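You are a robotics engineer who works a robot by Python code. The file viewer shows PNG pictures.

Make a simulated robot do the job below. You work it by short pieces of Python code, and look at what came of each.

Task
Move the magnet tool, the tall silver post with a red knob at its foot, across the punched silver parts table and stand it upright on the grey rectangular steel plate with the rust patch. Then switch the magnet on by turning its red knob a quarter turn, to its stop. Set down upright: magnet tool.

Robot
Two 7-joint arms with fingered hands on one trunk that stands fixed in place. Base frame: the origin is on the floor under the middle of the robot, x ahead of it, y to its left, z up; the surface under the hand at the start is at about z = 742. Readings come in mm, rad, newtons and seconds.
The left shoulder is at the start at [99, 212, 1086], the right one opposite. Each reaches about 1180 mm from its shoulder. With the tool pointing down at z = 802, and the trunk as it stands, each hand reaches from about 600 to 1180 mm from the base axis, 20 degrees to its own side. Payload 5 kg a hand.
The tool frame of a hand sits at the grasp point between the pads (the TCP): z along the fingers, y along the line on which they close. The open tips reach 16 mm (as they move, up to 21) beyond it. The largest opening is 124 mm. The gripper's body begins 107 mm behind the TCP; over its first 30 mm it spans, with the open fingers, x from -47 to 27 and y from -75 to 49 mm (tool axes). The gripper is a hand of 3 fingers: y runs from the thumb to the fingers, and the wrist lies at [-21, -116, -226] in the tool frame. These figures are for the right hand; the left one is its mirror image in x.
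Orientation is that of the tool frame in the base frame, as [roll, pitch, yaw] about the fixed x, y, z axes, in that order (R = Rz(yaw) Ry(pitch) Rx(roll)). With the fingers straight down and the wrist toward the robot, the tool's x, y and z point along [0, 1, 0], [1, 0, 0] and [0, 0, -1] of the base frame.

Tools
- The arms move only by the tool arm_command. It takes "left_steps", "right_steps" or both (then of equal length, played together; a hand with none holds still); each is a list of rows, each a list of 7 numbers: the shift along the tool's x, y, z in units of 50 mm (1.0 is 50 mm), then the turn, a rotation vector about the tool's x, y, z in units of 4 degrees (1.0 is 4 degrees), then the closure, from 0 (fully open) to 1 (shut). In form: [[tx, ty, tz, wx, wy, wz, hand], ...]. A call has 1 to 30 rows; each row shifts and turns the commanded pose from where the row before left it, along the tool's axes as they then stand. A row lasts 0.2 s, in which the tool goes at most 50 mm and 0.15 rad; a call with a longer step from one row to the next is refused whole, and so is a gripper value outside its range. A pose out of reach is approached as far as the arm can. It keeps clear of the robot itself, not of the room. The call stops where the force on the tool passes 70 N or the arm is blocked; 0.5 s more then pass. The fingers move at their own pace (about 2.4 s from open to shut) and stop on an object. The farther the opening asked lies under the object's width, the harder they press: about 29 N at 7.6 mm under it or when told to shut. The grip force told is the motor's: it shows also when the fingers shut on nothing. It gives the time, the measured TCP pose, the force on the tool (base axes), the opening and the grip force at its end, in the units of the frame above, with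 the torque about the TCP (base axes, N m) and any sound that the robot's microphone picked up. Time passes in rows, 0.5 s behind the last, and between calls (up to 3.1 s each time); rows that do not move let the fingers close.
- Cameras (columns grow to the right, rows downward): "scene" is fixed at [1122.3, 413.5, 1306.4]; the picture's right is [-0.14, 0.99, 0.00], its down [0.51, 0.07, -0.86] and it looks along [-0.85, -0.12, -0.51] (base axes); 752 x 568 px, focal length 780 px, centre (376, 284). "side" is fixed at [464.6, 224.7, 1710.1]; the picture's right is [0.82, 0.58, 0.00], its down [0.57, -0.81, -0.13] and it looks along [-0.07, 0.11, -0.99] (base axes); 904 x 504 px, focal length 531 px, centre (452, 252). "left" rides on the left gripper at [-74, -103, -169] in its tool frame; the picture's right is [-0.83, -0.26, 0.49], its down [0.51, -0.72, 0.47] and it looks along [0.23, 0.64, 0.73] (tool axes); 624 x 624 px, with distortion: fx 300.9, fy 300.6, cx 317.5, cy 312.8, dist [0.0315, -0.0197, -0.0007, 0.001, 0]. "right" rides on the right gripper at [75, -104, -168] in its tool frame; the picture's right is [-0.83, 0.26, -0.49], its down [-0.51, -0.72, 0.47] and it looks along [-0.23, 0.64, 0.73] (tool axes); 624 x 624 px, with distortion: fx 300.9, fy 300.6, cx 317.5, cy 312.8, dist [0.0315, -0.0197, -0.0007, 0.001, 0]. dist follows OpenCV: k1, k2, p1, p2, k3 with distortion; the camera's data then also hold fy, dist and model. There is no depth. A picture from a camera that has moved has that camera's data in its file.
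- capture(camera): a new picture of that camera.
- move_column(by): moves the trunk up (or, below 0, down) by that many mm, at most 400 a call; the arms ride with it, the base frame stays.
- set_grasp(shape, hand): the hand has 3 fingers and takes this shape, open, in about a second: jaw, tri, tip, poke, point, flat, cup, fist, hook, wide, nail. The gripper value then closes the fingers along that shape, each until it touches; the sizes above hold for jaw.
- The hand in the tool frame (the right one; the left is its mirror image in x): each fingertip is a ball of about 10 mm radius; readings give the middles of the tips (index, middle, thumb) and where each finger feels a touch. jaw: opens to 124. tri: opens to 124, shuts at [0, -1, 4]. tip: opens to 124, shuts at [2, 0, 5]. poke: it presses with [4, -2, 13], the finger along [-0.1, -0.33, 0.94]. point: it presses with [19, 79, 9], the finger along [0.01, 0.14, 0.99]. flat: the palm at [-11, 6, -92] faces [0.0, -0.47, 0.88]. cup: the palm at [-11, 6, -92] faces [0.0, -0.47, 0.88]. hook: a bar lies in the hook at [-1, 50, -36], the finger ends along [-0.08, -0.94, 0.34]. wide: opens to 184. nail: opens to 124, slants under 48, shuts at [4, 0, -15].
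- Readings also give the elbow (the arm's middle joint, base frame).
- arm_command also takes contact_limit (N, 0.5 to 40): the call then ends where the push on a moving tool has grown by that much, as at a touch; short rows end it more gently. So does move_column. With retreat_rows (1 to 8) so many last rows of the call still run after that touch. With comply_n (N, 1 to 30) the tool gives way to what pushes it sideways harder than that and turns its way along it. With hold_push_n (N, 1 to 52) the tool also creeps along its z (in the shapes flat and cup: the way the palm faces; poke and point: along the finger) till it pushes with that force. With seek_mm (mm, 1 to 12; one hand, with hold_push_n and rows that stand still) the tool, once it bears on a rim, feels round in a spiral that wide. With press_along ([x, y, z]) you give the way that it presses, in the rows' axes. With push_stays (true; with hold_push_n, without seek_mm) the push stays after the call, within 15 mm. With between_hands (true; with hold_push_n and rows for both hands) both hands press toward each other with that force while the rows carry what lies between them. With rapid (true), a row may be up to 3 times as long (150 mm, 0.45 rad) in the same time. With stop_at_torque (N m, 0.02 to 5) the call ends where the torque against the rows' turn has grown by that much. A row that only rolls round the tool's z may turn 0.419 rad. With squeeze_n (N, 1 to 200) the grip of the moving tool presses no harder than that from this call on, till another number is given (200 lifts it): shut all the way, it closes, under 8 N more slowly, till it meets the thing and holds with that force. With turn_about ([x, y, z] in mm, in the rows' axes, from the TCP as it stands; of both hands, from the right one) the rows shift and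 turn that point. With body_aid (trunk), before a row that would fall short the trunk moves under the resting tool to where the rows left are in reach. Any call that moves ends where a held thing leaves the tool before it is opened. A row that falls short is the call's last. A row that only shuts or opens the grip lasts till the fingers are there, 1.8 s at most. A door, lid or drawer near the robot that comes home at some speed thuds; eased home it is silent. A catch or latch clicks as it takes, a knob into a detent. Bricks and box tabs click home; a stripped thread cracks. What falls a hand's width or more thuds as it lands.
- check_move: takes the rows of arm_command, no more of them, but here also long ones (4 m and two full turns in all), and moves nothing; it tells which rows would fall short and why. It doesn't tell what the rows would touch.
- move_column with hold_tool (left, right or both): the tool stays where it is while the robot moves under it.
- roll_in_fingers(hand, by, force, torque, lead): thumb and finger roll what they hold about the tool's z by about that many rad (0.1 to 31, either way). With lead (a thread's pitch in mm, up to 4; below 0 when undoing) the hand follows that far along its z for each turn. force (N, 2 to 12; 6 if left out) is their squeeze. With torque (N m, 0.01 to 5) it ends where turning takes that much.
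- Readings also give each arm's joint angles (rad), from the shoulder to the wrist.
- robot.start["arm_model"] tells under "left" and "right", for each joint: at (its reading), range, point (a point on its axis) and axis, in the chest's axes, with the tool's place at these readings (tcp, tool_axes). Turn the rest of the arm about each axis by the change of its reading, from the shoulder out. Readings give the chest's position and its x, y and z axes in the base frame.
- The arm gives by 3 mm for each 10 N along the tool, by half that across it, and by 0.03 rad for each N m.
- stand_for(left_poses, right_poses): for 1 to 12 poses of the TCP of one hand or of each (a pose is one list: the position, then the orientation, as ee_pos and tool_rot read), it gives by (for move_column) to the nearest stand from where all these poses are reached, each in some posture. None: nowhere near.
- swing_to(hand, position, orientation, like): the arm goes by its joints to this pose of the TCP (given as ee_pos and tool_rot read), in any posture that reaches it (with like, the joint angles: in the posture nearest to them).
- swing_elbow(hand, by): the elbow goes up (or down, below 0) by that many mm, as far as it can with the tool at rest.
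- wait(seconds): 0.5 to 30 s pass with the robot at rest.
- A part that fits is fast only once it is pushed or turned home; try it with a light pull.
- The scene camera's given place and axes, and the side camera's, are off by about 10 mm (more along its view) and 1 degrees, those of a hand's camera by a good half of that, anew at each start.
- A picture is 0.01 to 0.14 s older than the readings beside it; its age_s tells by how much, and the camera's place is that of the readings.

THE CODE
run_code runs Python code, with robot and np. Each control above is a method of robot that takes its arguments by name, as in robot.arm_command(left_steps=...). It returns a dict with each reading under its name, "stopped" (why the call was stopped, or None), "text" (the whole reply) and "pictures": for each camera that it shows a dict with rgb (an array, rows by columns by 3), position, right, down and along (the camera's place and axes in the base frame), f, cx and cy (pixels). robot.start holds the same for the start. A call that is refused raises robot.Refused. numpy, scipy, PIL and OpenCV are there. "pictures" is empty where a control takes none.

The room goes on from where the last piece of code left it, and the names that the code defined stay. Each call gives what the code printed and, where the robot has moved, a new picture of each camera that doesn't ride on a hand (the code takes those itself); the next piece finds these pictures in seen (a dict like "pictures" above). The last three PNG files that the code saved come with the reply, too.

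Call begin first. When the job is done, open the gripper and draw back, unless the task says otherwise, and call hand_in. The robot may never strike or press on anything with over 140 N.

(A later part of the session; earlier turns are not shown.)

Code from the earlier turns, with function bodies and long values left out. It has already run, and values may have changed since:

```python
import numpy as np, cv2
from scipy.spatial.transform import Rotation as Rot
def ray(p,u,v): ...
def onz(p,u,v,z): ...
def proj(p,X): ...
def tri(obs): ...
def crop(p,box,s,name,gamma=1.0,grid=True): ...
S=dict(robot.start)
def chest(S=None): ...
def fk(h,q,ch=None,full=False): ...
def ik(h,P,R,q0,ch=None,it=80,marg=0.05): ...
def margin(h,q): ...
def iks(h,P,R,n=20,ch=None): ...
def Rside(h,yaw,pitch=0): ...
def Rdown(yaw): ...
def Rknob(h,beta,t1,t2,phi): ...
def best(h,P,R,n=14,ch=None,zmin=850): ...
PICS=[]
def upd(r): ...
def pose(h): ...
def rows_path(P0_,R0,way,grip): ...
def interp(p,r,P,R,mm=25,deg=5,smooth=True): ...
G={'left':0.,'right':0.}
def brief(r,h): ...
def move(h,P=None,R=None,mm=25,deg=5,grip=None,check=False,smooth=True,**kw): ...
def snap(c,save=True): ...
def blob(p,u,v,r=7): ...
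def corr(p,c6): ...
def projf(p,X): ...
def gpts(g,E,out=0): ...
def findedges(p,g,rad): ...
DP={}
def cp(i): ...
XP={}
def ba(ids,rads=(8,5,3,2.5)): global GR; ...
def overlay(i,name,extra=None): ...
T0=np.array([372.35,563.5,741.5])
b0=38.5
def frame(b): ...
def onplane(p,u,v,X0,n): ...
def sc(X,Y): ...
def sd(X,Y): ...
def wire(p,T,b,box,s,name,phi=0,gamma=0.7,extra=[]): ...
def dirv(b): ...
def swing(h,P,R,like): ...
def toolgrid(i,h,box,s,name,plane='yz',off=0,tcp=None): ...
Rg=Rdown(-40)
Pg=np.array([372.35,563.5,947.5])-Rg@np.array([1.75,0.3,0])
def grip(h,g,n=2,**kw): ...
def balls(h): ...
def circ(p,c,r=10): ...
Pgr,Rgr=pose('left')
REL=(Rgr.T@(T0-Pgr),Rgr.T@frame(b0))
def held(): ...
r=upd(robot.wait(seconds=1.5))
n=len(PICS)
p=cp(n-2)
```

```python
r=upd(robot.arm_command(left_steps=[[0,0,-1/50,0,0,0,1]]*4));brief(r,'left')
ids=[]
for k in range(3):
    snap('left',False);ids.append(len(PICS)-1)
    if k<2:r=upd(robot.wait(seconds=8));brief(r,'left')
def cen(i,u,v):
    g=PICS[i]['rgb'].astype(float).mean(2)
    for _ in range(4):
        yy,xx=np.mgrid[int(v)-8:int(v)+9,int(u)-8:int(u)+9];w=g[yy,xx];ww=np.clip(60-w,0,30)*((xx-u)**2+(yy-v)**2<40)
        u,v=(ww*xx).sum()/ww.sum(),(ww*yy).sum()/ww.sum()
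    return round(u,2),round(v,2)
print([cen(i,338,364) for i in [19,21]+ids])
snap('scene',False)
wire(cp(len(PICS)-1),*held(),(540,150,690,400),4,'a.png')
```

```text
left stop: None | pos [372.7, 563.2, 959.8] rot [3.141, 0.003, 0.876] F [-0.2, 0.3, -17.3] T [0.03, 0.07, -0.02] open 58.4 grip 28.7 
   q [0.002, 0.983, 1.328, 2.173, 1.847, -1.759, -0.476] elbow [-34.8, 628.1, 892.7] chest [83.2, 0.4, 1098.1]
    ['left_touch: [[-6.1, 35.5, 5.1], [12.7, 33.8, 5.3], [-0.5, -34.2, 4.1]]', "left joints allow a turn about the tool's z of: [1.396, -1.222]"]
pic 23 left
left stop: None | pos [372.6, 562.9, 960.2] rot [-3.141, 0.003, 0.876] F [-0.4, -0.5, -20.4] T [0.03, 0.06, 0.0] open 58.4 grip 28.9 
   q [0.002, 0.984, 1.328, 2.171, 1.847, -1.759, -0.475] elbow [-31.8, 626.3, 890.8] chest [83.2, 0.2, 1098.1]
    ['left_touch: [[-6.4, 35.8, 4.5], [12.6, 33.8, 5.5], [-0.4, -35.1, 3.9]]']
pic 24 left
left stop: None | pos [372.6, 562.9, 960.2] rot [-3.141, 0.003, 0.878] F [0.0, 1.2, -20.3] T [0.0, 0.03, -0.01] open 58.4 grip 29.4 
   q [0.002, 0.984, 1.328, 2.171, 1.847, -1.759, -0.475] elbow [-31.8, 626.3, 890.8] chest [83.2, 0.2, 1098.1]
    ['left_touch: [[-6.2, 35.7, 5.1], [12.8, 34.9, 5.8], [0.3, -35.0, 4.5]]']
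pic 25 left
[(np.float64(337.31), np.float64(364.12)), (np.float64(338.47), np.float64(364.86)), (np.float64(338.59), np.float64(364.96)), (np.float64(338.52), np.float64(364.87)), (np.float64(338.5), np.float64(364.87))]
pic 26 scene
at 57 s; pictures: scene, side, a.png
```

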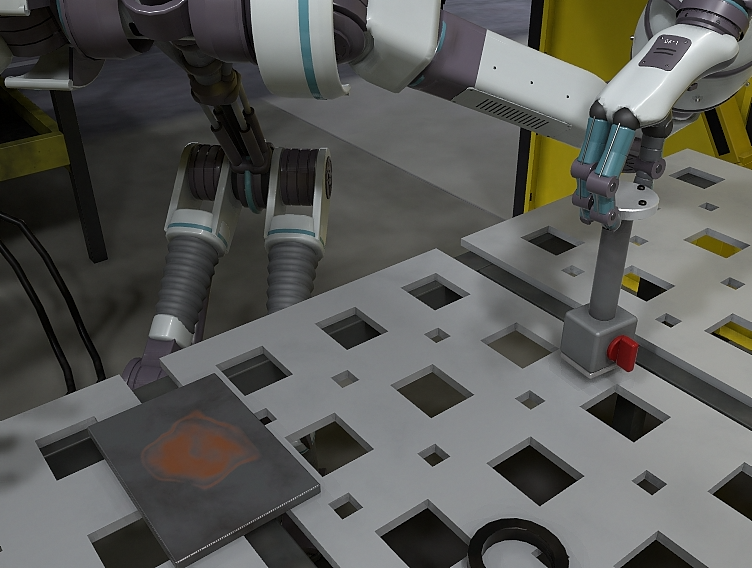

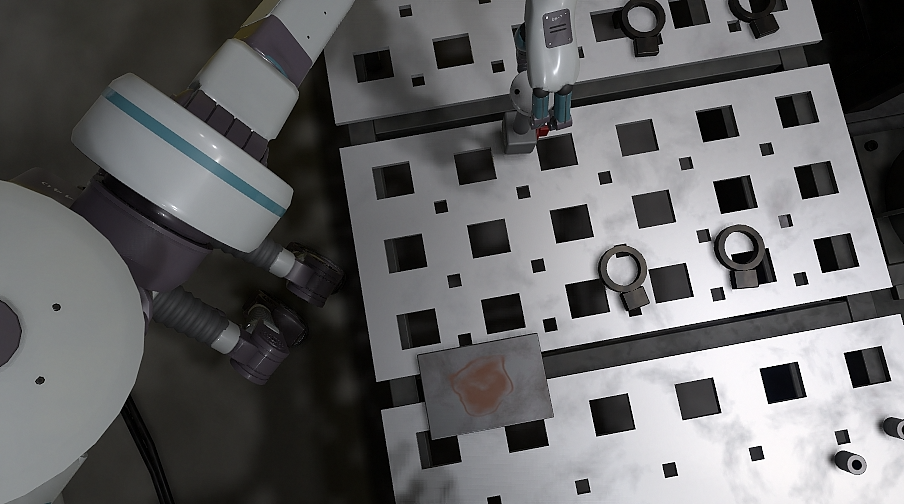

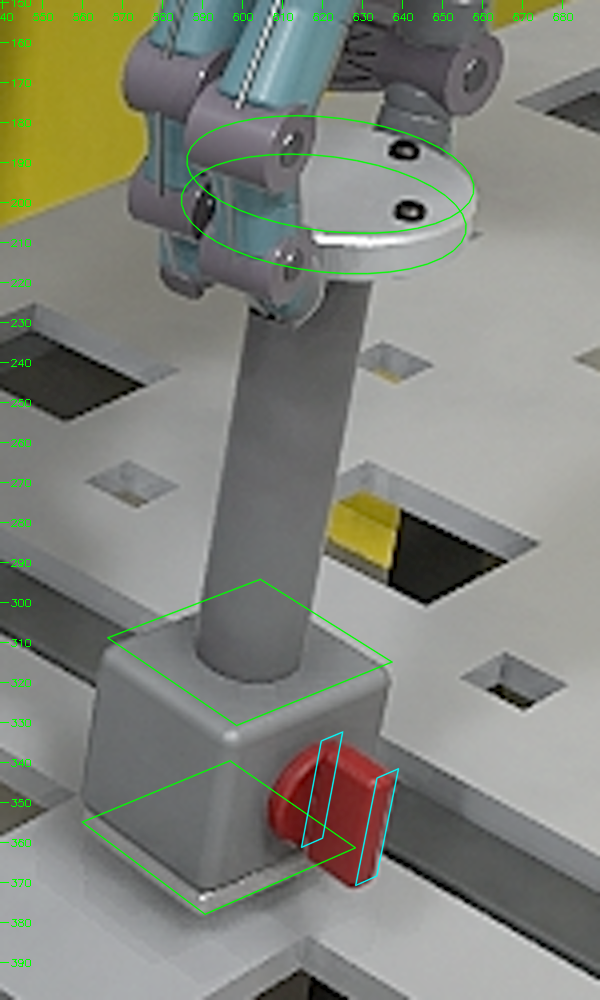

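```python
P,R=pose('left')
move('left',[P[0],P[1],990],R,mm=4)
PC=np.mean([XP[k] for k in 'ABCD'],0);print(PC)
TT=PC+14*dirv(-45);TT[2]=753.5;bT=-45
def hand_for(T,b):
    R=frame(b)@REL[1].T;return T-R@REL[0],R
Pe,Re=hand_for(TT+[0,0,31],bT);print(Pe,Rot.from_matrix(Re).as_euler('xyz'))
o=move('left',Pe,Re,mm=30,deg=6,check=True)
q=np.array(S['left_joint angles']);p,r_=pose('left')
for P,R in interp(p,r_,Pe,Re,30,6,False):
    q,ok=ik('left',P,R,q);print(ok,q,fk('left',q,full=True)[2][3].round())
```

```text
left stop: None | pos [372.6, 564.3, 990.7] rot [-3.141, 0.003, 0.878] F [0.1, 0.0, -21.4] T [-0.03, 0.04, 0.02] open 58.4 grip 28.8 
   q [0.017, 1.031, 1.367, 2.152, 1.887, -1.791, -0.435] elbow [-18.5, 640.4, 904.7] chest [83.2, 0.1, 1098.1]
    ['left_touch: [[-5.9, 34.5, 5.1], [13.2, 33.8, 5.0], [0.4, -34.9, 4.1]]', "left joints allow a turn about the tool's z of: [1.222, -1.571]"]
[578.43 159.31 752.56]
[587.46 149.97 990.1 ] [-3.14  0.   -0.58]
24 every row is in reach
left fingertips at the last pose, as now bent (base frame): [[556.0, 119.0, 984.0], [577.0, 106.0, 984.0], [608.0, 184.0, 986.0]]
True [ 0.02  1.07  1.32  2.17  1.92 -1.76 -0.46] [ -7. 648. 917.]
True [ 0.03  1.11  1.26  2.18  1.96 -1.72 -0.48] [  6. 656. 931.]
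True [ 0.03  1.16  1.21  2.2   2.   -1.68 -0.51] [ 20. 664. 947.]
True [ 0.04  1.22  1.15  2.21  2.03 -1.63 -0.55] [ 37. 672. 966.]
True [ 0.04  1.28  1.1   2.21  2.07 -1.58 -0.59] [ 55. 680. 989.]
True [ 0.04  1.36  1.04  2.21  2.11 -1.52 -0.64] [  75.  686. 1016.]
True [ 0.03  1.44  0.99  2.21  2.15 -1.46 -0.7 ] [  97.  690. 1047.]
True [ 0.02  1.53  0.95  2.2   2.2  -1.4  -0.77] [ 122.  691. 1081.]
True [ 0.    1.63  0.92  2.18  2.26 -1.34 -0.85] [ 149.  688. 1117.]
True [-0.03  1.73  0.9   2.16  2.31 -1.29 -0.93] [ 179.  680. 1152.]
True [-0.07  1.82  0.9   2.13  2.37 -1.25 -1.02] [ 212.  668. 1184.]
True [-0.11  1.92  0.92  2.1   2.42 -1.23 -1.1 ] [ 245.  652. 1211.]
True [-0.16  2.01  0.94  2.07  2.47 -1.22 -1.18] [ 278.  632. 1232.]
True [-0.21  2.1   0.97  2.03  2.52 -1.22 -1.26] [ 311.  611. 1248.]
True [-0.25  2.18  1.    1.98  2.55 -1.23 -1.33] [ 343.  586. 1260.]
True [-0.29  2.26  1.03  1.93  2.58 -1.26 -1.39] [ 373.  561. 1269.]
at 60 s; pictures: scene, side
```

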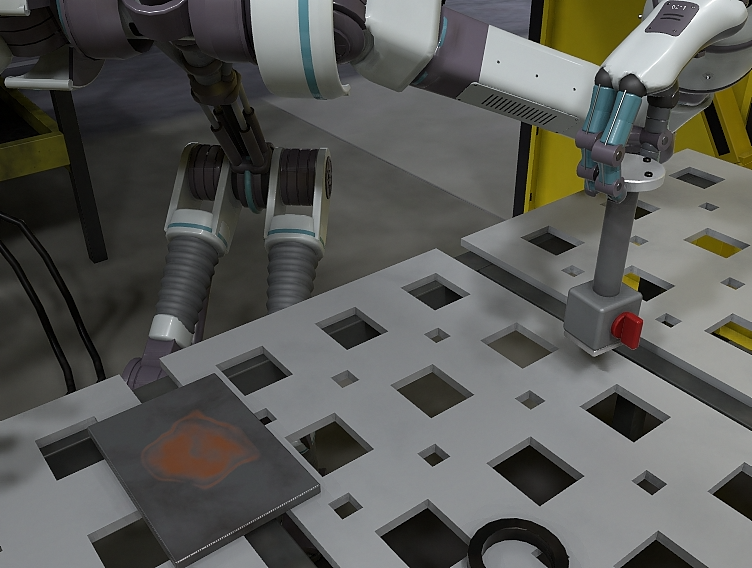

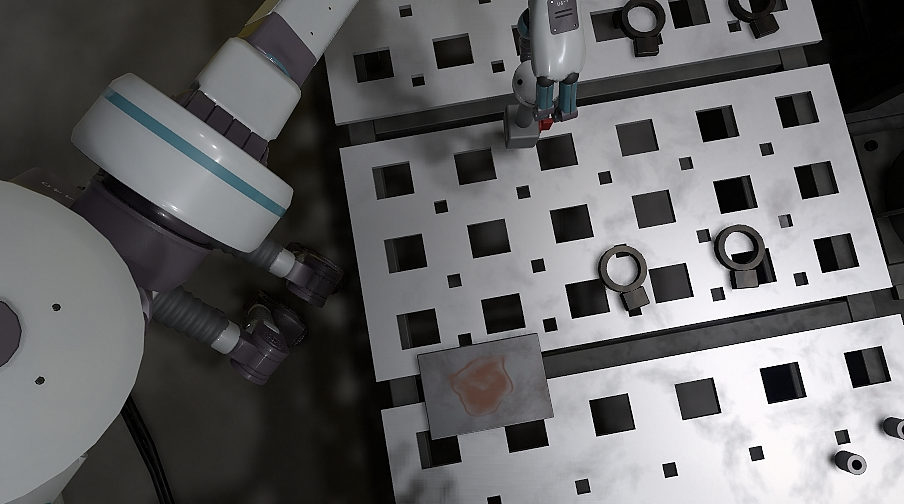

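```python
p0_,r0_=pose('left');w=Rot.from_matrix(Re@r0_.T).as_rotvec()
def mid(s):return p0_+(Pe-p0_)*s,Rot.from_rotvec(w*s).as_matrix()@r0_
move('left',*mid(0.38),mm=9,deg=2)
snap('left',False);print(cen(len(PICS)-1,338,364));snap('scene',False)
p=cp(len(PICS)-1);T,b=held();print(T,b);u,v=projf(p,T+[0,0,36])[0].astype(int)
crop(p,(u-55,v-55,u+55,v+55),8,'a.png',0.7)
```

```text
left stop: None | pos [452.8, 403.8, 990.2] rot [-3.139, 0.001, 0.322] F [0.2, 0.1, -21.2] T [0.02, -0.02, 0.01] open 57.8 grip 29.5 
   q [0.058, 1.36, 1.026, 2.22, 2.108, -1.52, -0.639] elbow [74.0, 687.0, 1016.0] chest [83.5, -0.3, 1098.1]
    ['left_touch: [[-5.9, 35.3, 5.4], [12.7, 33.8, 4.0], [-0.9, -34.5, 3.5]]', "left joints allow a turn about the tool's z of: [2.618, -1.047]"]
pic 27 left
(np.float64(339.38), np.float64(364.68))
pic 28 scene
[453.64 404.53 784.6 ] 6.758046296817075
at 66 s; pictures: scene, side, a.png
```

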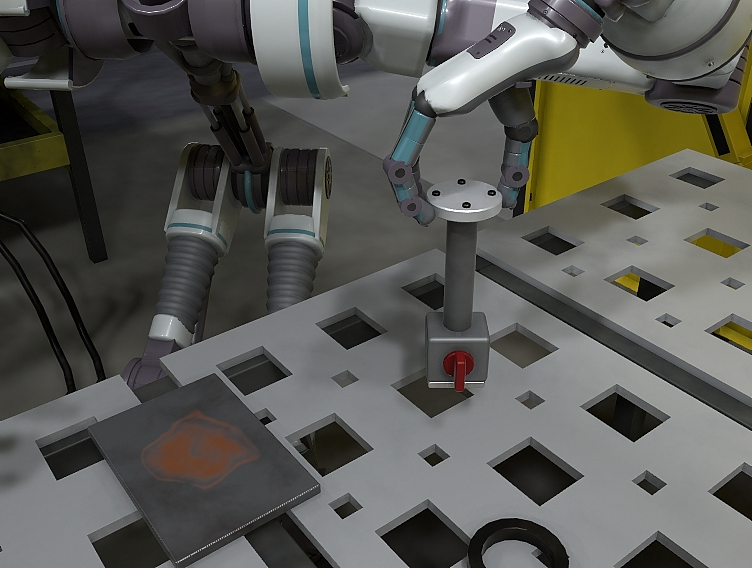

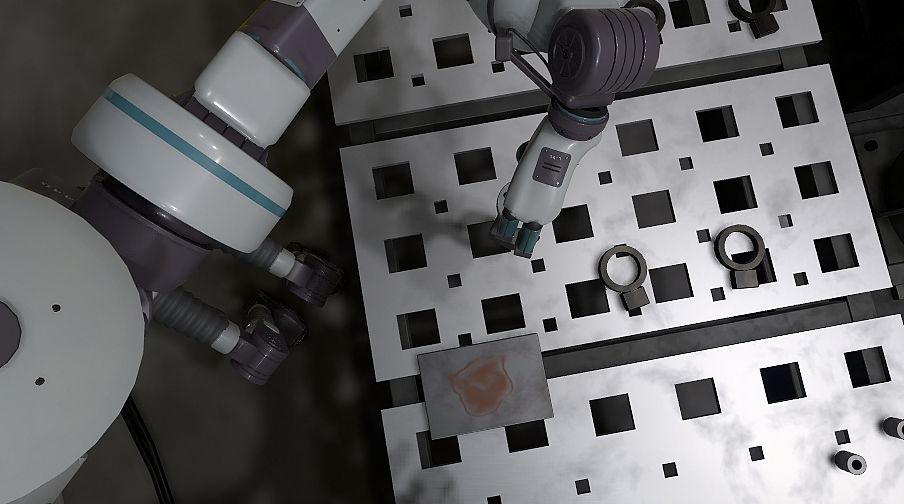

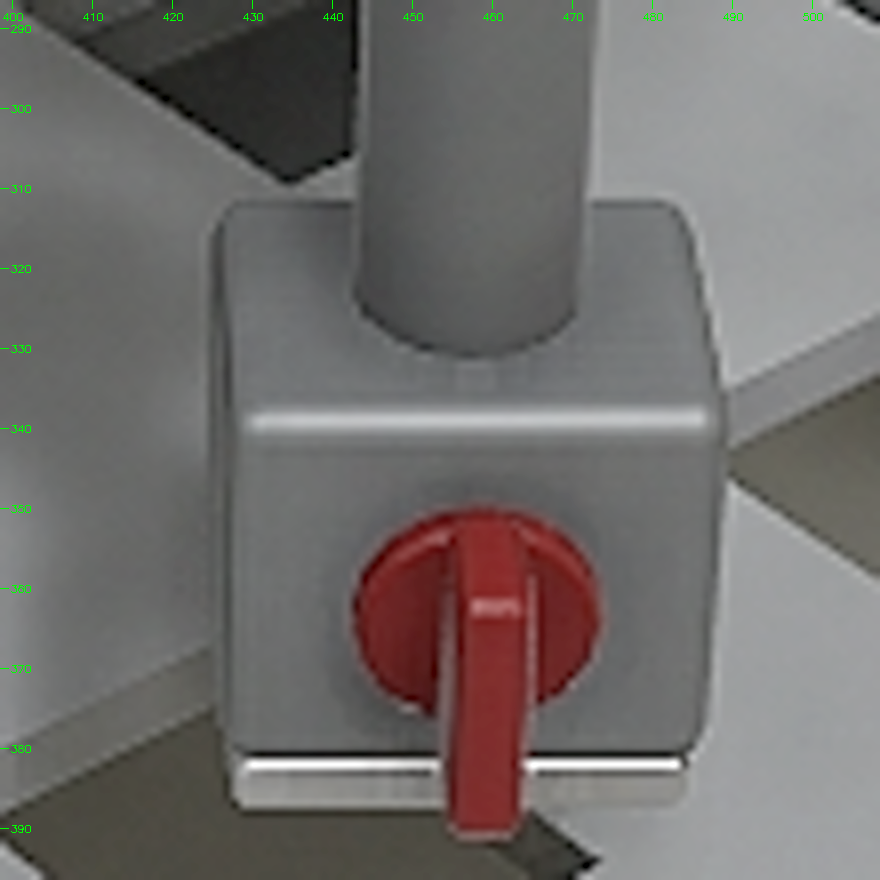

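```python
move('left',*mid(0.7),mm=9,deg=2)
snap('left',False);print(cen(len(PICS)-1,338,364))
move('left',Pe,Re,mm=9,deg=2)
snap('left');print(cen(len(PICS)-1,338,364));snap('right');snap('scene',False)
p=cp(len(PICS)-1);T,b=held();print(T,b);u,v=projf(p,T+[0,0,36])[0].astype(int)
wire(p,T,b,(u-80,v-190,u+80,v+90),4,'a.png')
```

```text
left stop: None | pos [523.4, 275.8, 990.2] rot [-3.139, -0.006, -0.139] F [-0.4, -0.8, -20.5] T [-0.02, 0.01, 0.01] open 57.8 grip 29.3 
   q [-0.091, 1.836, 0.93, 2.133, 2.372, -1.253, -1.021] elbow [220.0, 667.5, 1185.0] chest [83.8, -0.1, 1094.6]
    ['left_touch: [[-6.0, 34.7, 4.8], [13.0, 33.6, 5.3], [-1.1, -34.6, 3.1]]', "left joints allow a turn about the tool's z of: [2.443, -1.396]"]
pic 29 left
(np.float64(339.43), np.float64(364.79))
left stop: None | pos [586.4, 148.8, 991.3] rot [3.139, 0.005, -0.581] F [-0.9, 0.6, -20.5] T [-0.02, -0.01, 0.0] open 57.6 grip 28.6 
   q [-0.304, 2.26, 1.049, 1.927, 2.576, -1.265, -1.381] elbow [374.3, 562.2, 1265.1] chest [83.9, -0.3, 1094.6]
    ['left_touch: [[-6.0, 34.4, 4.9], [13.8, 34.1, 4.7], [-1.1, -34.7, 4.1]]', "left joints allow a turn about the tool's z of: [2.094, -3.665]"]
pic 30 left
(np.float64(339.61), np.float64(365.09))
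pic 31 right
pic 32 scene
[586.22 148.15 785.7 ] -44.979771547239366
at 77 s; pictures: scene, side, left30.png, right31.png, a.png
```

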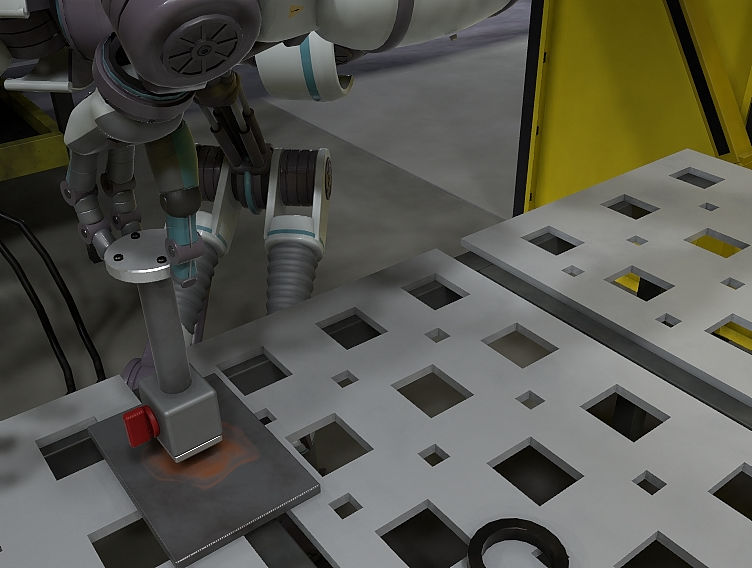

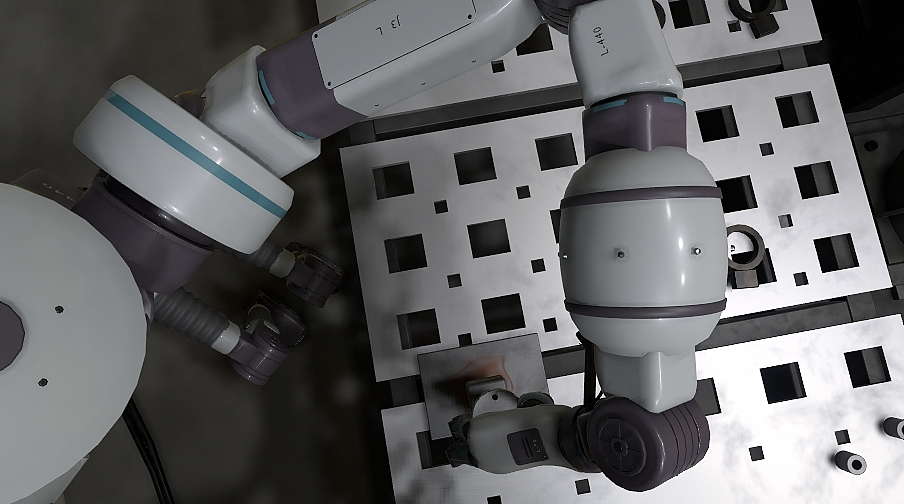

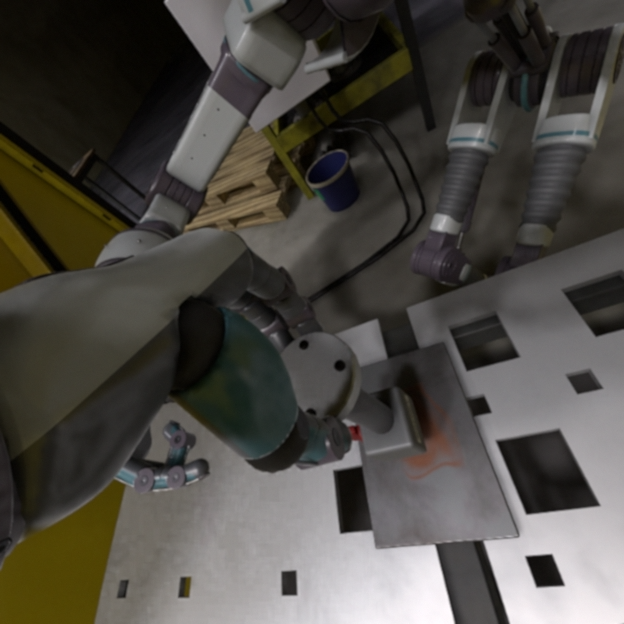

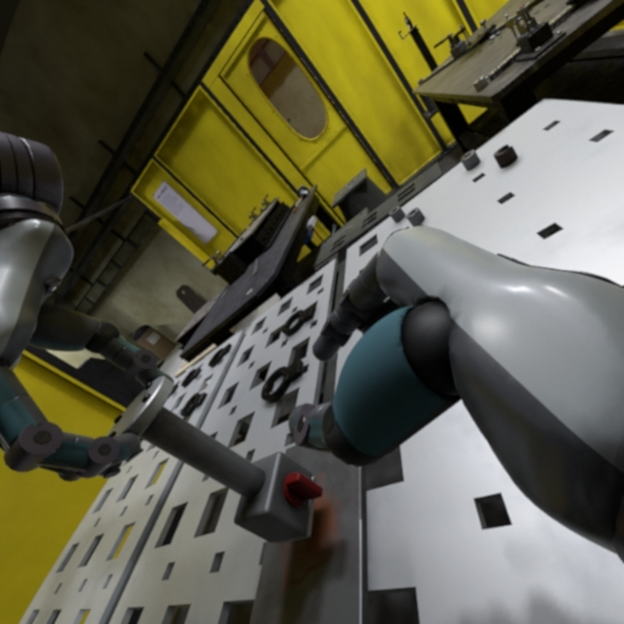

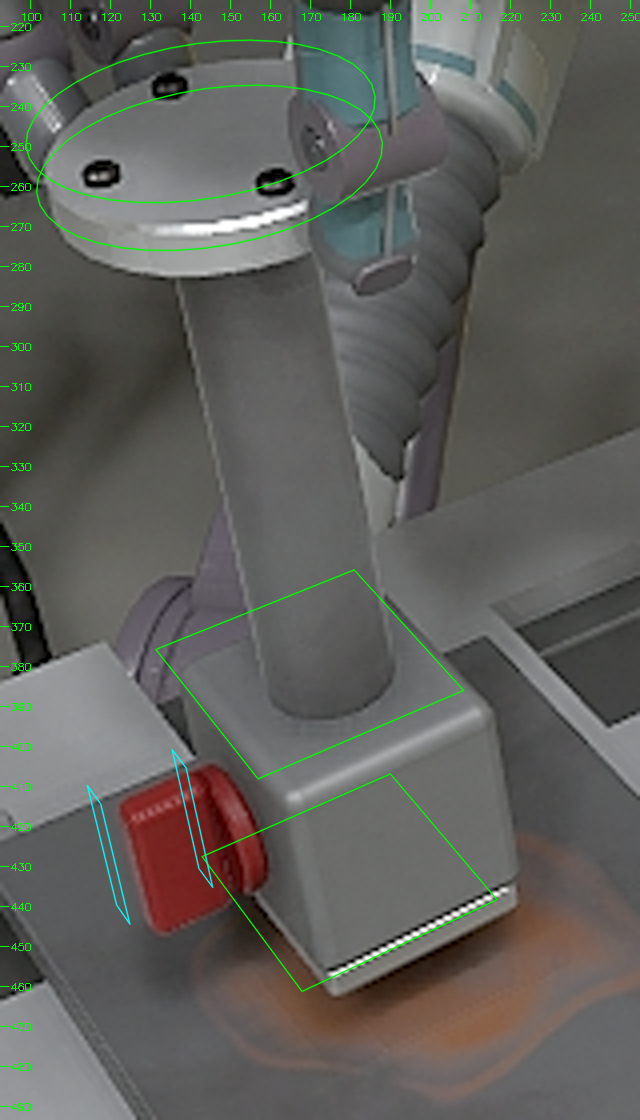

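```python
ba([0,1,2,3,4,5,6,7,8,14,15,16,27,29,30,31],rads=(5,3,2.5))
for i in DP: print(i,DP[i][:3],np.degrees(DP[i][3:]))
T,b=held()
wire(cp(32),T,b,(80,215,260,495),4,'a.png')
wire(cp(31),T,b,(100,360,380,600),4,'b.png')
wire(cp(30),T,b,(270,310,540,560),4,'c.png')
```

```text
0 left 149 0.25 | 1 right 7 0.26 | 2 scene 152 0.25 | 3 side 266 0.23 | 4 left 156 0.24 | 5 left 164 0.25 | 6 left 178 0.24 | 7 right 176 0.24 | 8 right 89 0.23 | 14 right 229 0.24 | 15 left 166 0.25 | 16 left 155 0.24 | 27 left 96 0.12 | 29 left 50 0.22 | 30 left 29 0.25 | 31 right 202 0.23 | 
grid [226.12 368.12   0.78 156.67 140.72  35.27  31.36 742.92] 44.93997975304078
left [-1.35 -4.27 -7.87] [-0.07  0.04  0.39]
right [ 4.89 -5.75 -3.04] [-0.48 -0.21  0.41]
scene [ 2.84  2.29 -3.23] [-0.74 -0.06  0.72]
side [-5.06  3.84 -6.33] [-0.27  0.18  0.45]
('s', 0) [392.87 578.84 955.27]
('s', 1) [356.36 583.08 955.34]
('s', 2) [352.1  546.6  955.42]
('s', 3) [388.62 542.35 955.39]
A [449.02 130.56 753.06]
B [604.03 284.2  754.17]
C [708.49 180.46 754.2 ]
D [554.45  26.51 754.34]
0 [-0.11 -0.11  0.26] [-0.02  0.03  0.03]
1 [-0.13  0.04 -0.17] [-0.03 -0.05  0.01]
4 [ 0.14  0.04 -0.36] [ 0.03 -0.02 -0.03]
5 [-0.15  0.14  0.14] [-0.03 -0.    0.04]
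6 [ 0.08  0.08 -0.11] [-0.01  0.03  0.  ]
7 [ 0.09  0.05 -0.  ] [-0.03  0.03 -0.01]
8 [ 0.02 -0.12  0.29] [ 0.05 -0.01 -0.02]
14 [-0.01 -0.09  0.04] [0.02 0.02 0.03]
15 [-0.07 -0.42  0.01] [ 0.09 -0.04 -0.06]
16 [ 0.23  0.06 -0.16] [-0.04  0.04  0.02]
27 [0.11 0.17 0.07] [-0.05  0.02 -0.04]
29 [-0.27  0.09  0.11] [-0.01 -0.07  0.05]
30 [ 0.04 -0.07  0.02] [ 0.02  0.01 -0.01]
31 [ 0.07  0.08 -0.16] [-0.03  0.    0.01]
at 77 s; pictures: a.png, b.png, c.png
```

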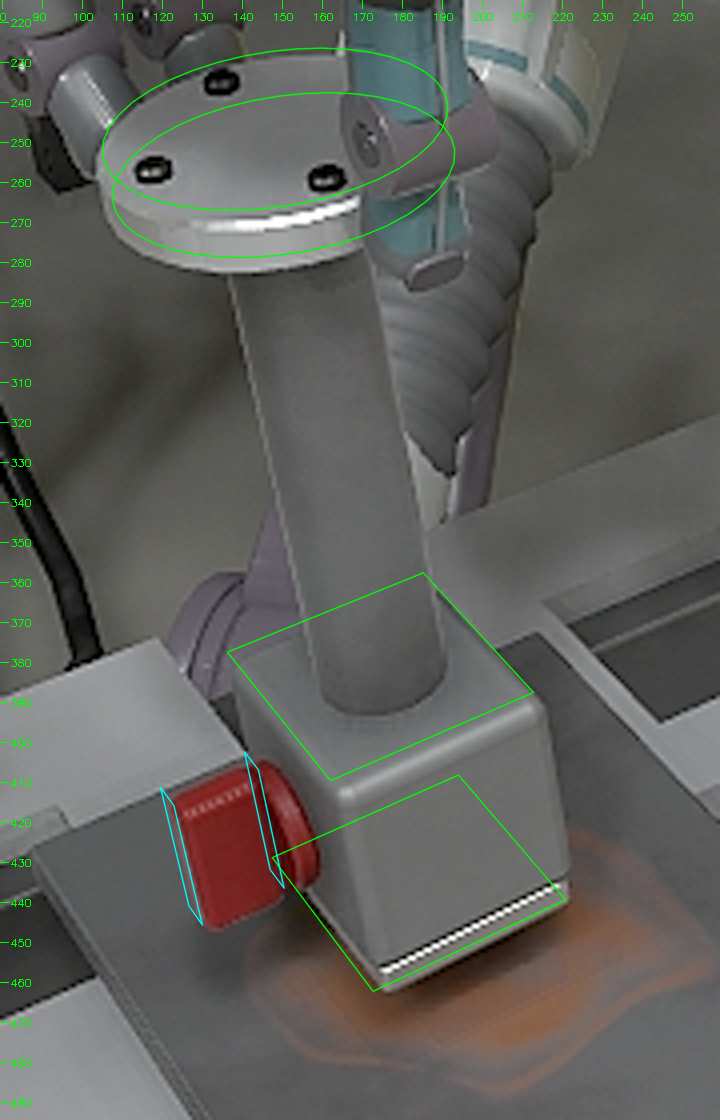

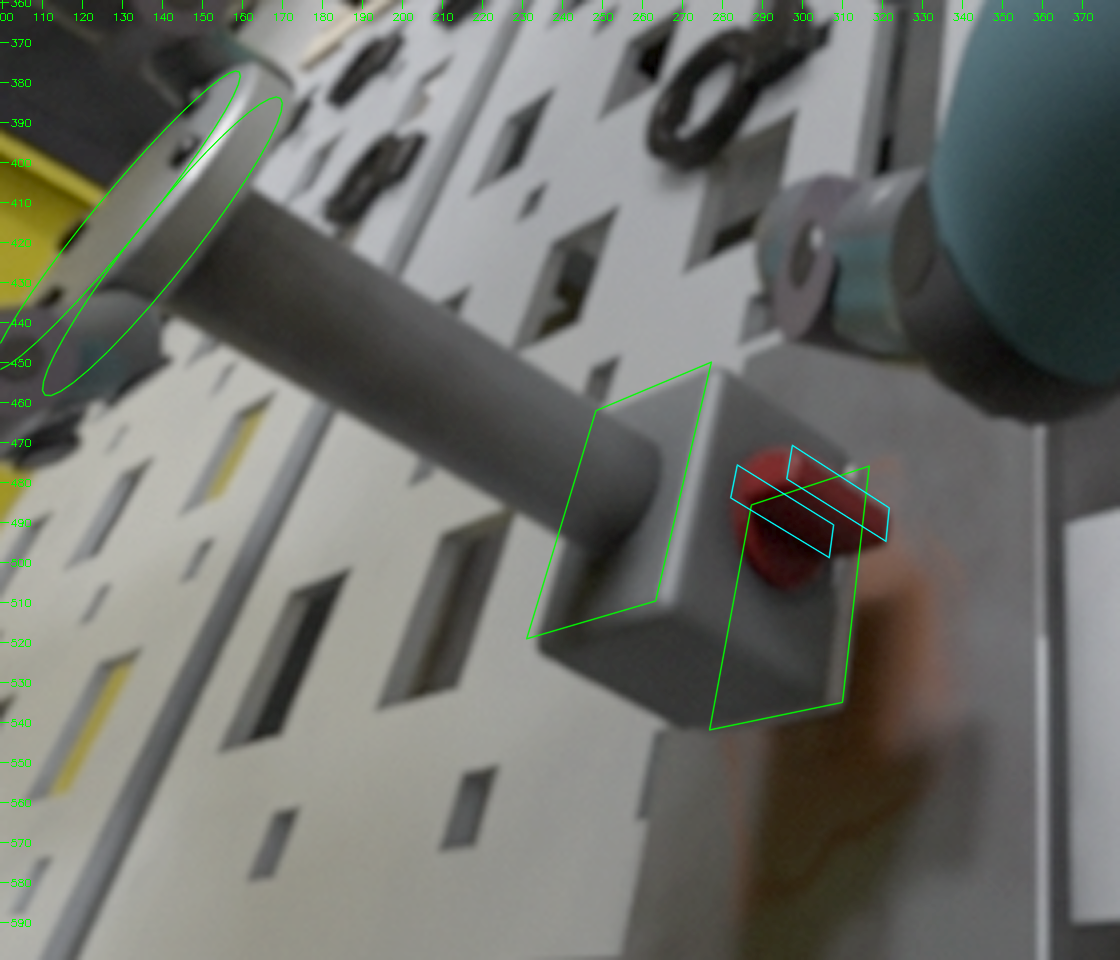

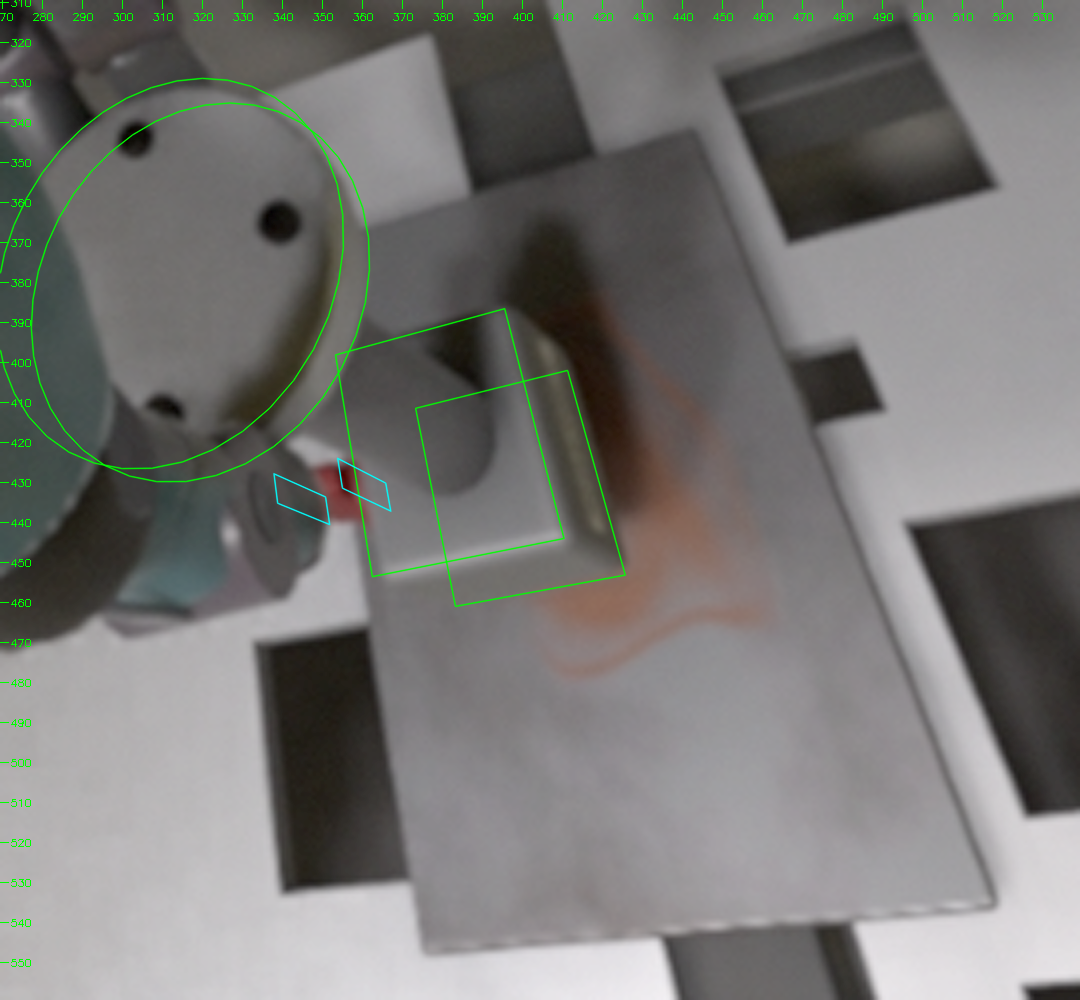

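```python
PC=np.mean([XP[k] for k in 'ABCD'],0);print(PC)
TT=PC+14*dirv(-45);TT[2]=754
Pd,Rd=hand_for(TT,-45)
move('left',Pd+[0,0,10],Rd,mm=4)
r=upd(robot.arm_command(left_steps=[[0,0,1/50,0,0,0,1]]*16,contact_limit=8));brief(r,'left')
r=upd(robot.wait(seconds=1));brief(r,'left')
```

```text
[579.   155.43 753.94]
left stop: None | pos [588.6, 146.1, 968.8] rot [-3.138, 0.006, -0.58] F [0.4, -1.0, -20.5] T [-0.01, -0.05, 0.0] open 57.6 grip 28.9 
   q [-0.328, 2.262, 1.037, 1.937, 2.552, -1.232, -1.391] elbow [378.3, 560.7, 1256.2] chest [84.0, -0.4, 1094.6]
    ['left_touch: [[-6.3, 33.9, 5.4], [13.3, 34.3, 5.7], [-1.6, -34.3, 3.6]]', "left joints allow a turn about the tool's z of: [2.094, -1.571]"]
left stop: stopped in row 10 (left hand): the force on the tool changed by as much as was asked; the commanded pose now lies on the row's line, as far along as the tool got | pos [589.3, 146.8, 963.9] rot [-3.138, 0.006, -0.58] F [-0.5, 0.5, -19.5] T [0.03, 0.02, 0.04] open 57.6 grip 28.8 
   q [-0.335, 2.262, 1.033, 1.941, 2.546, -1.223, -1.393] elbow [381.2, 561.5, 1253.6] chest [83.7, -0.4, 1094.6]
    ['left_touch: [[-5.9, 35.1, 5.3], [12.7, 34.6, 4.8], [-0.7, -34.9, 4.2]]', "left joints allow a turn about the tool's z of: [2.094, -1.396]", "stopped in row 10 (left hand): the force on the tool changed by as much as was asked; the commanded pose now lies on the row's line, as far along as the tool got"]
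left stop: None | pos [589.3, 146.8, 963.9] rot [-3.138, 0.006, -0.58] F [-0.3, -0.2, -19.7] T [0.04, -0.02, -0.02] open 57.6 grip 28.8 
   q [-0.335, 2.262, 1.033, 1.941, 2.545, -1.223, -1.393] elbow [381.2, 561.5, 1253.6] chest [83.8, -0.4, 1094.6]
    ['left_touch: [[-6.1, 34.7, 5.1], [13.5, 33.7, 4.9], [-1.5, -35.9, 4.0]]']
at 83 s; pictures: scene, side
```

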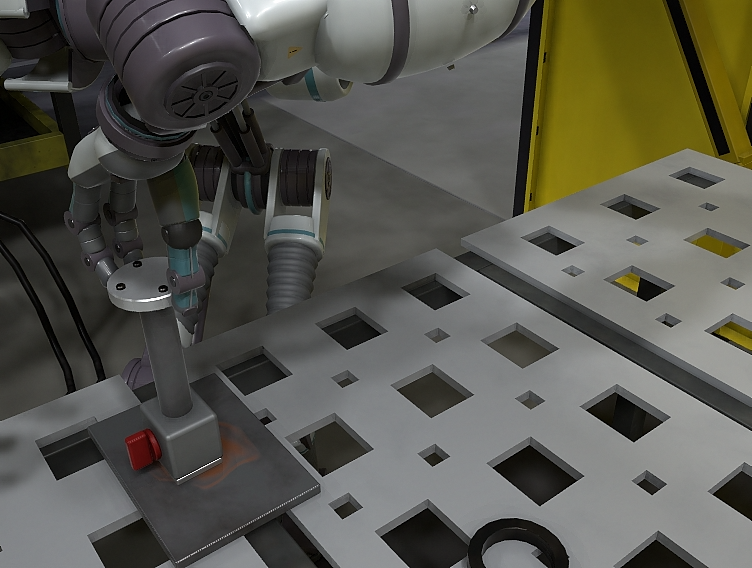

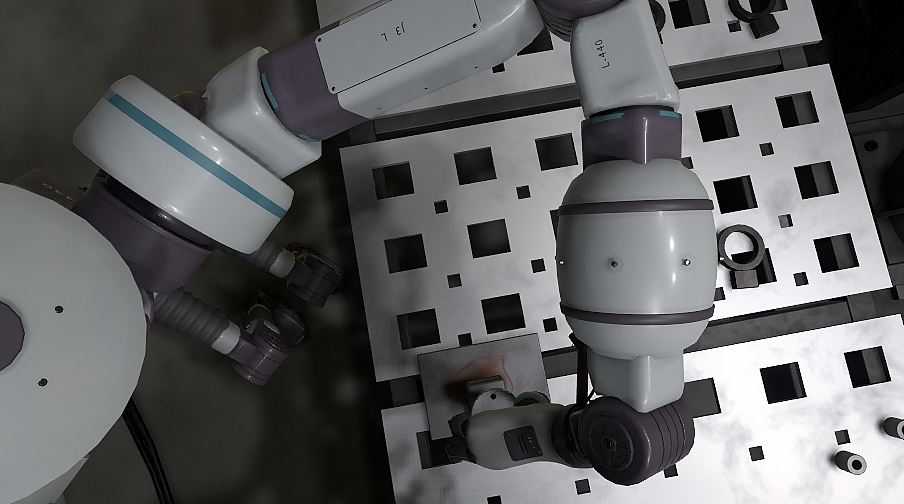

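```python
for k in range(8):
    r=upd(robot.arm_command(left_steps=[[0,0,0.75/50,0,0,0,1]]*2+[[0,0,0,0,0,0,1]]*3))
    print(r['left_ee_pos'],r['left_force'],r['left_torque'],r['stopped'])
    if r['left_force'][2]>-2:break
r=upd(robot.wait(seconds=1));brief(r,'left')
snap('left',False);snap('right',False);snap('scene',False);n=len(PICS)
crop(PICS[n-1],(90,240,260,500),4,'a.png',0.7);crop(PICS[n-2],(120,380,380,610),4,'b.png',0.7)
```

```text
[589.3, 147.2, 963.8] [-0.9, -0.2, -14.7] [-0.01, 0.08, -0.02] None
[588.0, 148.0, 963.1] [-1.8, -0.2, -12.8] [-0.03, 0.01, -0.02] None
[587.6, 147.8, 962.8] [-3.2, -1.2, -7.3] [0.0, 0.02, -0.01] None
[587.5, 146.2, 961.5] [-3.1, 0.0, -5.3] [0.01, 0.0, 0.03] None
[587.4, 146.1, 961.2] [-2.7, -0.5, -0.1] [0.01, -0.01, 0.0] None
left stop: None | pos [587.5, 146.1, 961.1] rot [-3.141, 0.0, -0.582] F [-3.6, 0.2, -0.5] T [0.01, 0.02, 0.04] open 58.1 grip 29.1 
   q [-0.339, 2.26, 1.031, 1.943, 2.543, -1.22, -1.395] elbow [380.9, 559.3, 1254.2] chest [83.4, -0.3, 1095.4]
    ['left_touch: [[-6.5, 34.7, 5.4], [12.6, 33.5, 5.4], [-0.9, -33.6, 3.6]]']
pic 33 left
pic 34 right
pic 35 scene
at 90 s; pictures: scene, side, a.png, b.png
```

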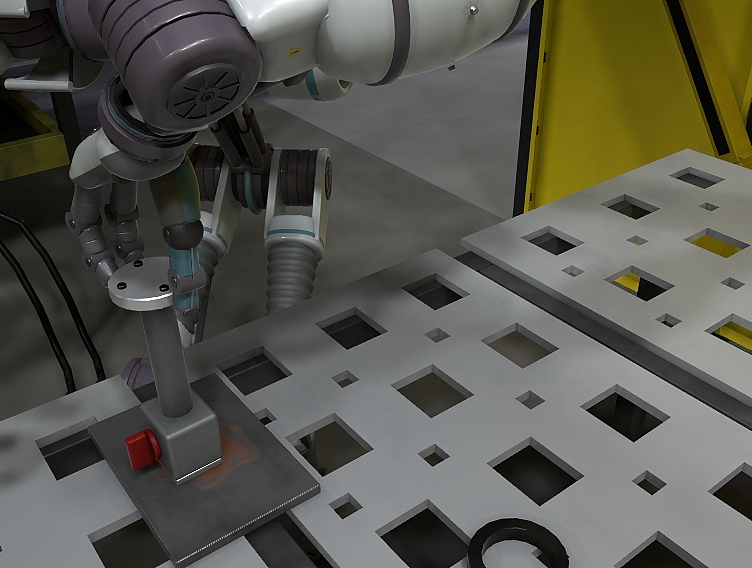

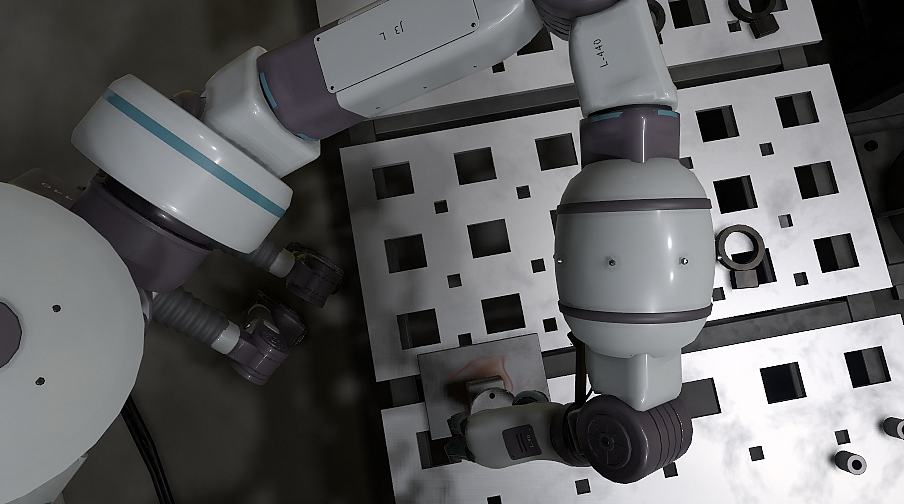

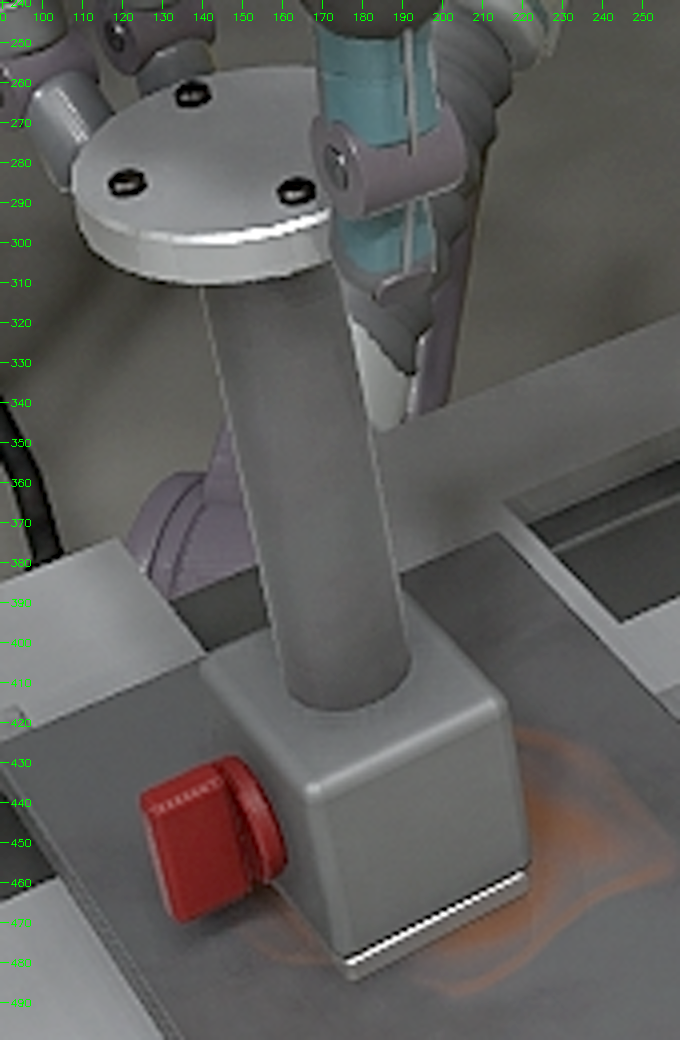

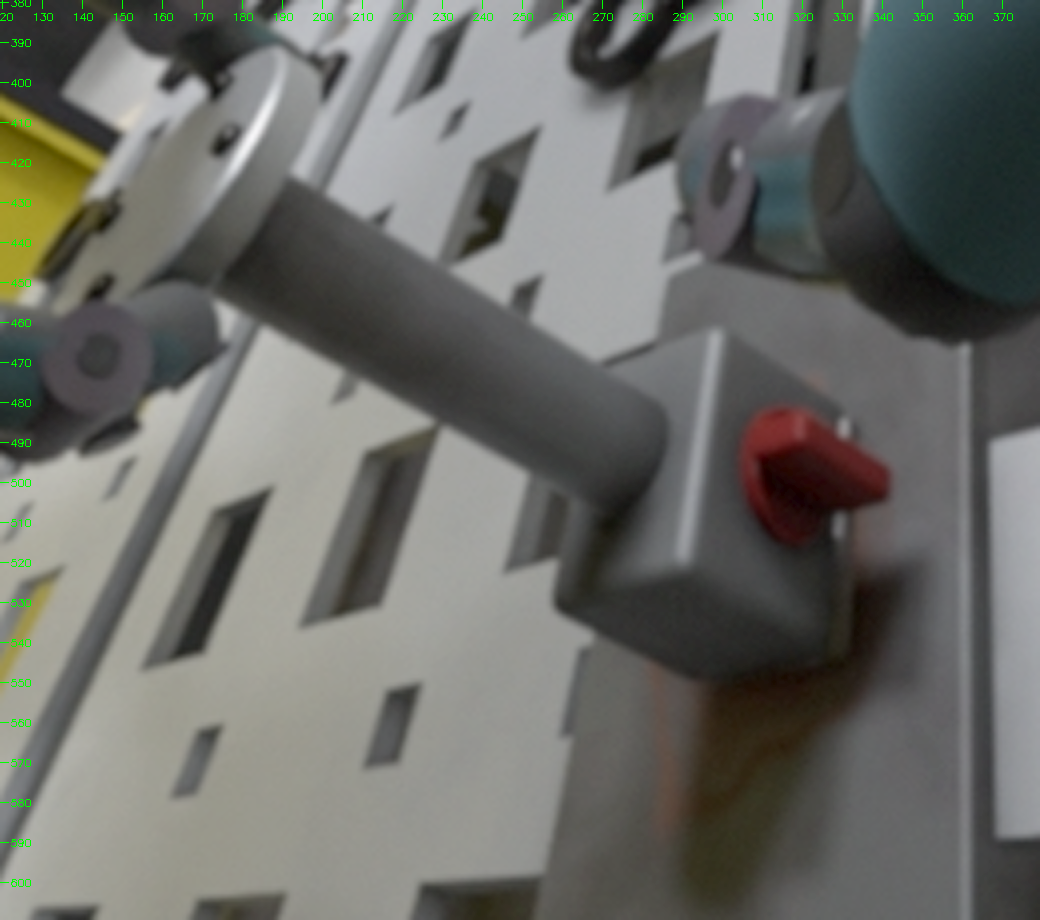

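```python
def nudge(h,d,n=2,still=3,**kw):
    P,R=pose(h);t=R.T@np.array(d,float)/50/n
    return upd(robot.arm_command(**{h+'_steps':[[*map(float,t),0,0,0,G[h]]]*n+[[0,0,0,0,0,0,G[h]]]*still},**kw))
for k in range(4):
    F=np.array(S['left_force'])
    if np.linalg.norm(F[:2])<1.2:break
    r=nudge('left',[F[0]*0.4,F[1]*0.4,0]);print(r['left_ee_pos'],r['left_force'],r['left_torque'])
grip('left',1.0,n=4,squeeze_n=4)
grip('left',0.39,n=4)
snap('left',False);snap('right',False);snap('scene',False);n=len(PICS)
crop(PICS[n-1],(90,240,260,500),4,'a.png',0.7);crop(PICS[n-3],(270,310,450,480),5,'b.png',0.7)
```

```text
[585.6, 147.4, 961.8] [-0.2, 2.6, -0.7] [0.0, 0.02, 0.0]
[585.4, 147.6, 961.8] [-0.7, 0.9, 0.4] [-0.02, 0.0, 0.06]
left stop: None | pos [585.2, 147.5, 962.0] rot [-3.14, -0.001, -0.577] F [-1.1, 0.6, -0.9] T [0.01, 0.0, 0.09] open 64.0 grip 4.6 
   q [-0.335, 2.257, 1.031, 1.948, 2.541, -1.218, -1.391] elbow [380.2, 560.9, 1253.3] chest [83.6, -0.2, 1095.4]
    ['left_touch: [[-5.7, 34.7, 5.2], [13.9, 33.8, 4.9], [-0.1, -35.3, 4.2]]', "left joints allow a turn about the tool's z of: [2.094, -1.396]"]
   tips [[-9.4, 41.5, 5.0], [16.5, 40.7, 4.9], [-0.6, -43.3, 3.4]]
left stop: None | pos [586.9, 146.9, 960.8] rot [-3.14, 0.002, -0.58] F [0.4, 0.7, -1.0] T [-0.02, 0.0, -0.01] open 76.8 grip 0.1 
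   q [-0.339, 2.258, 1.031, 1.944, 2.541, -1.22, -1.396] elbow [380.1, 562.2, 1252.3] chest [83.8, -0.3, 1095.4]
    ["left joints allow a turn about the tool's z of: [2.094, -1.396]"]
   tips [[-8.3, 48.4, 5.3], [15.3, 47.8, 4.8], [0.2, -49.5, 3.2]]
pic 36 left
pic 37 right
pic 38 scene
at 96 s; pictures: scene, side, a.png, b.png
```

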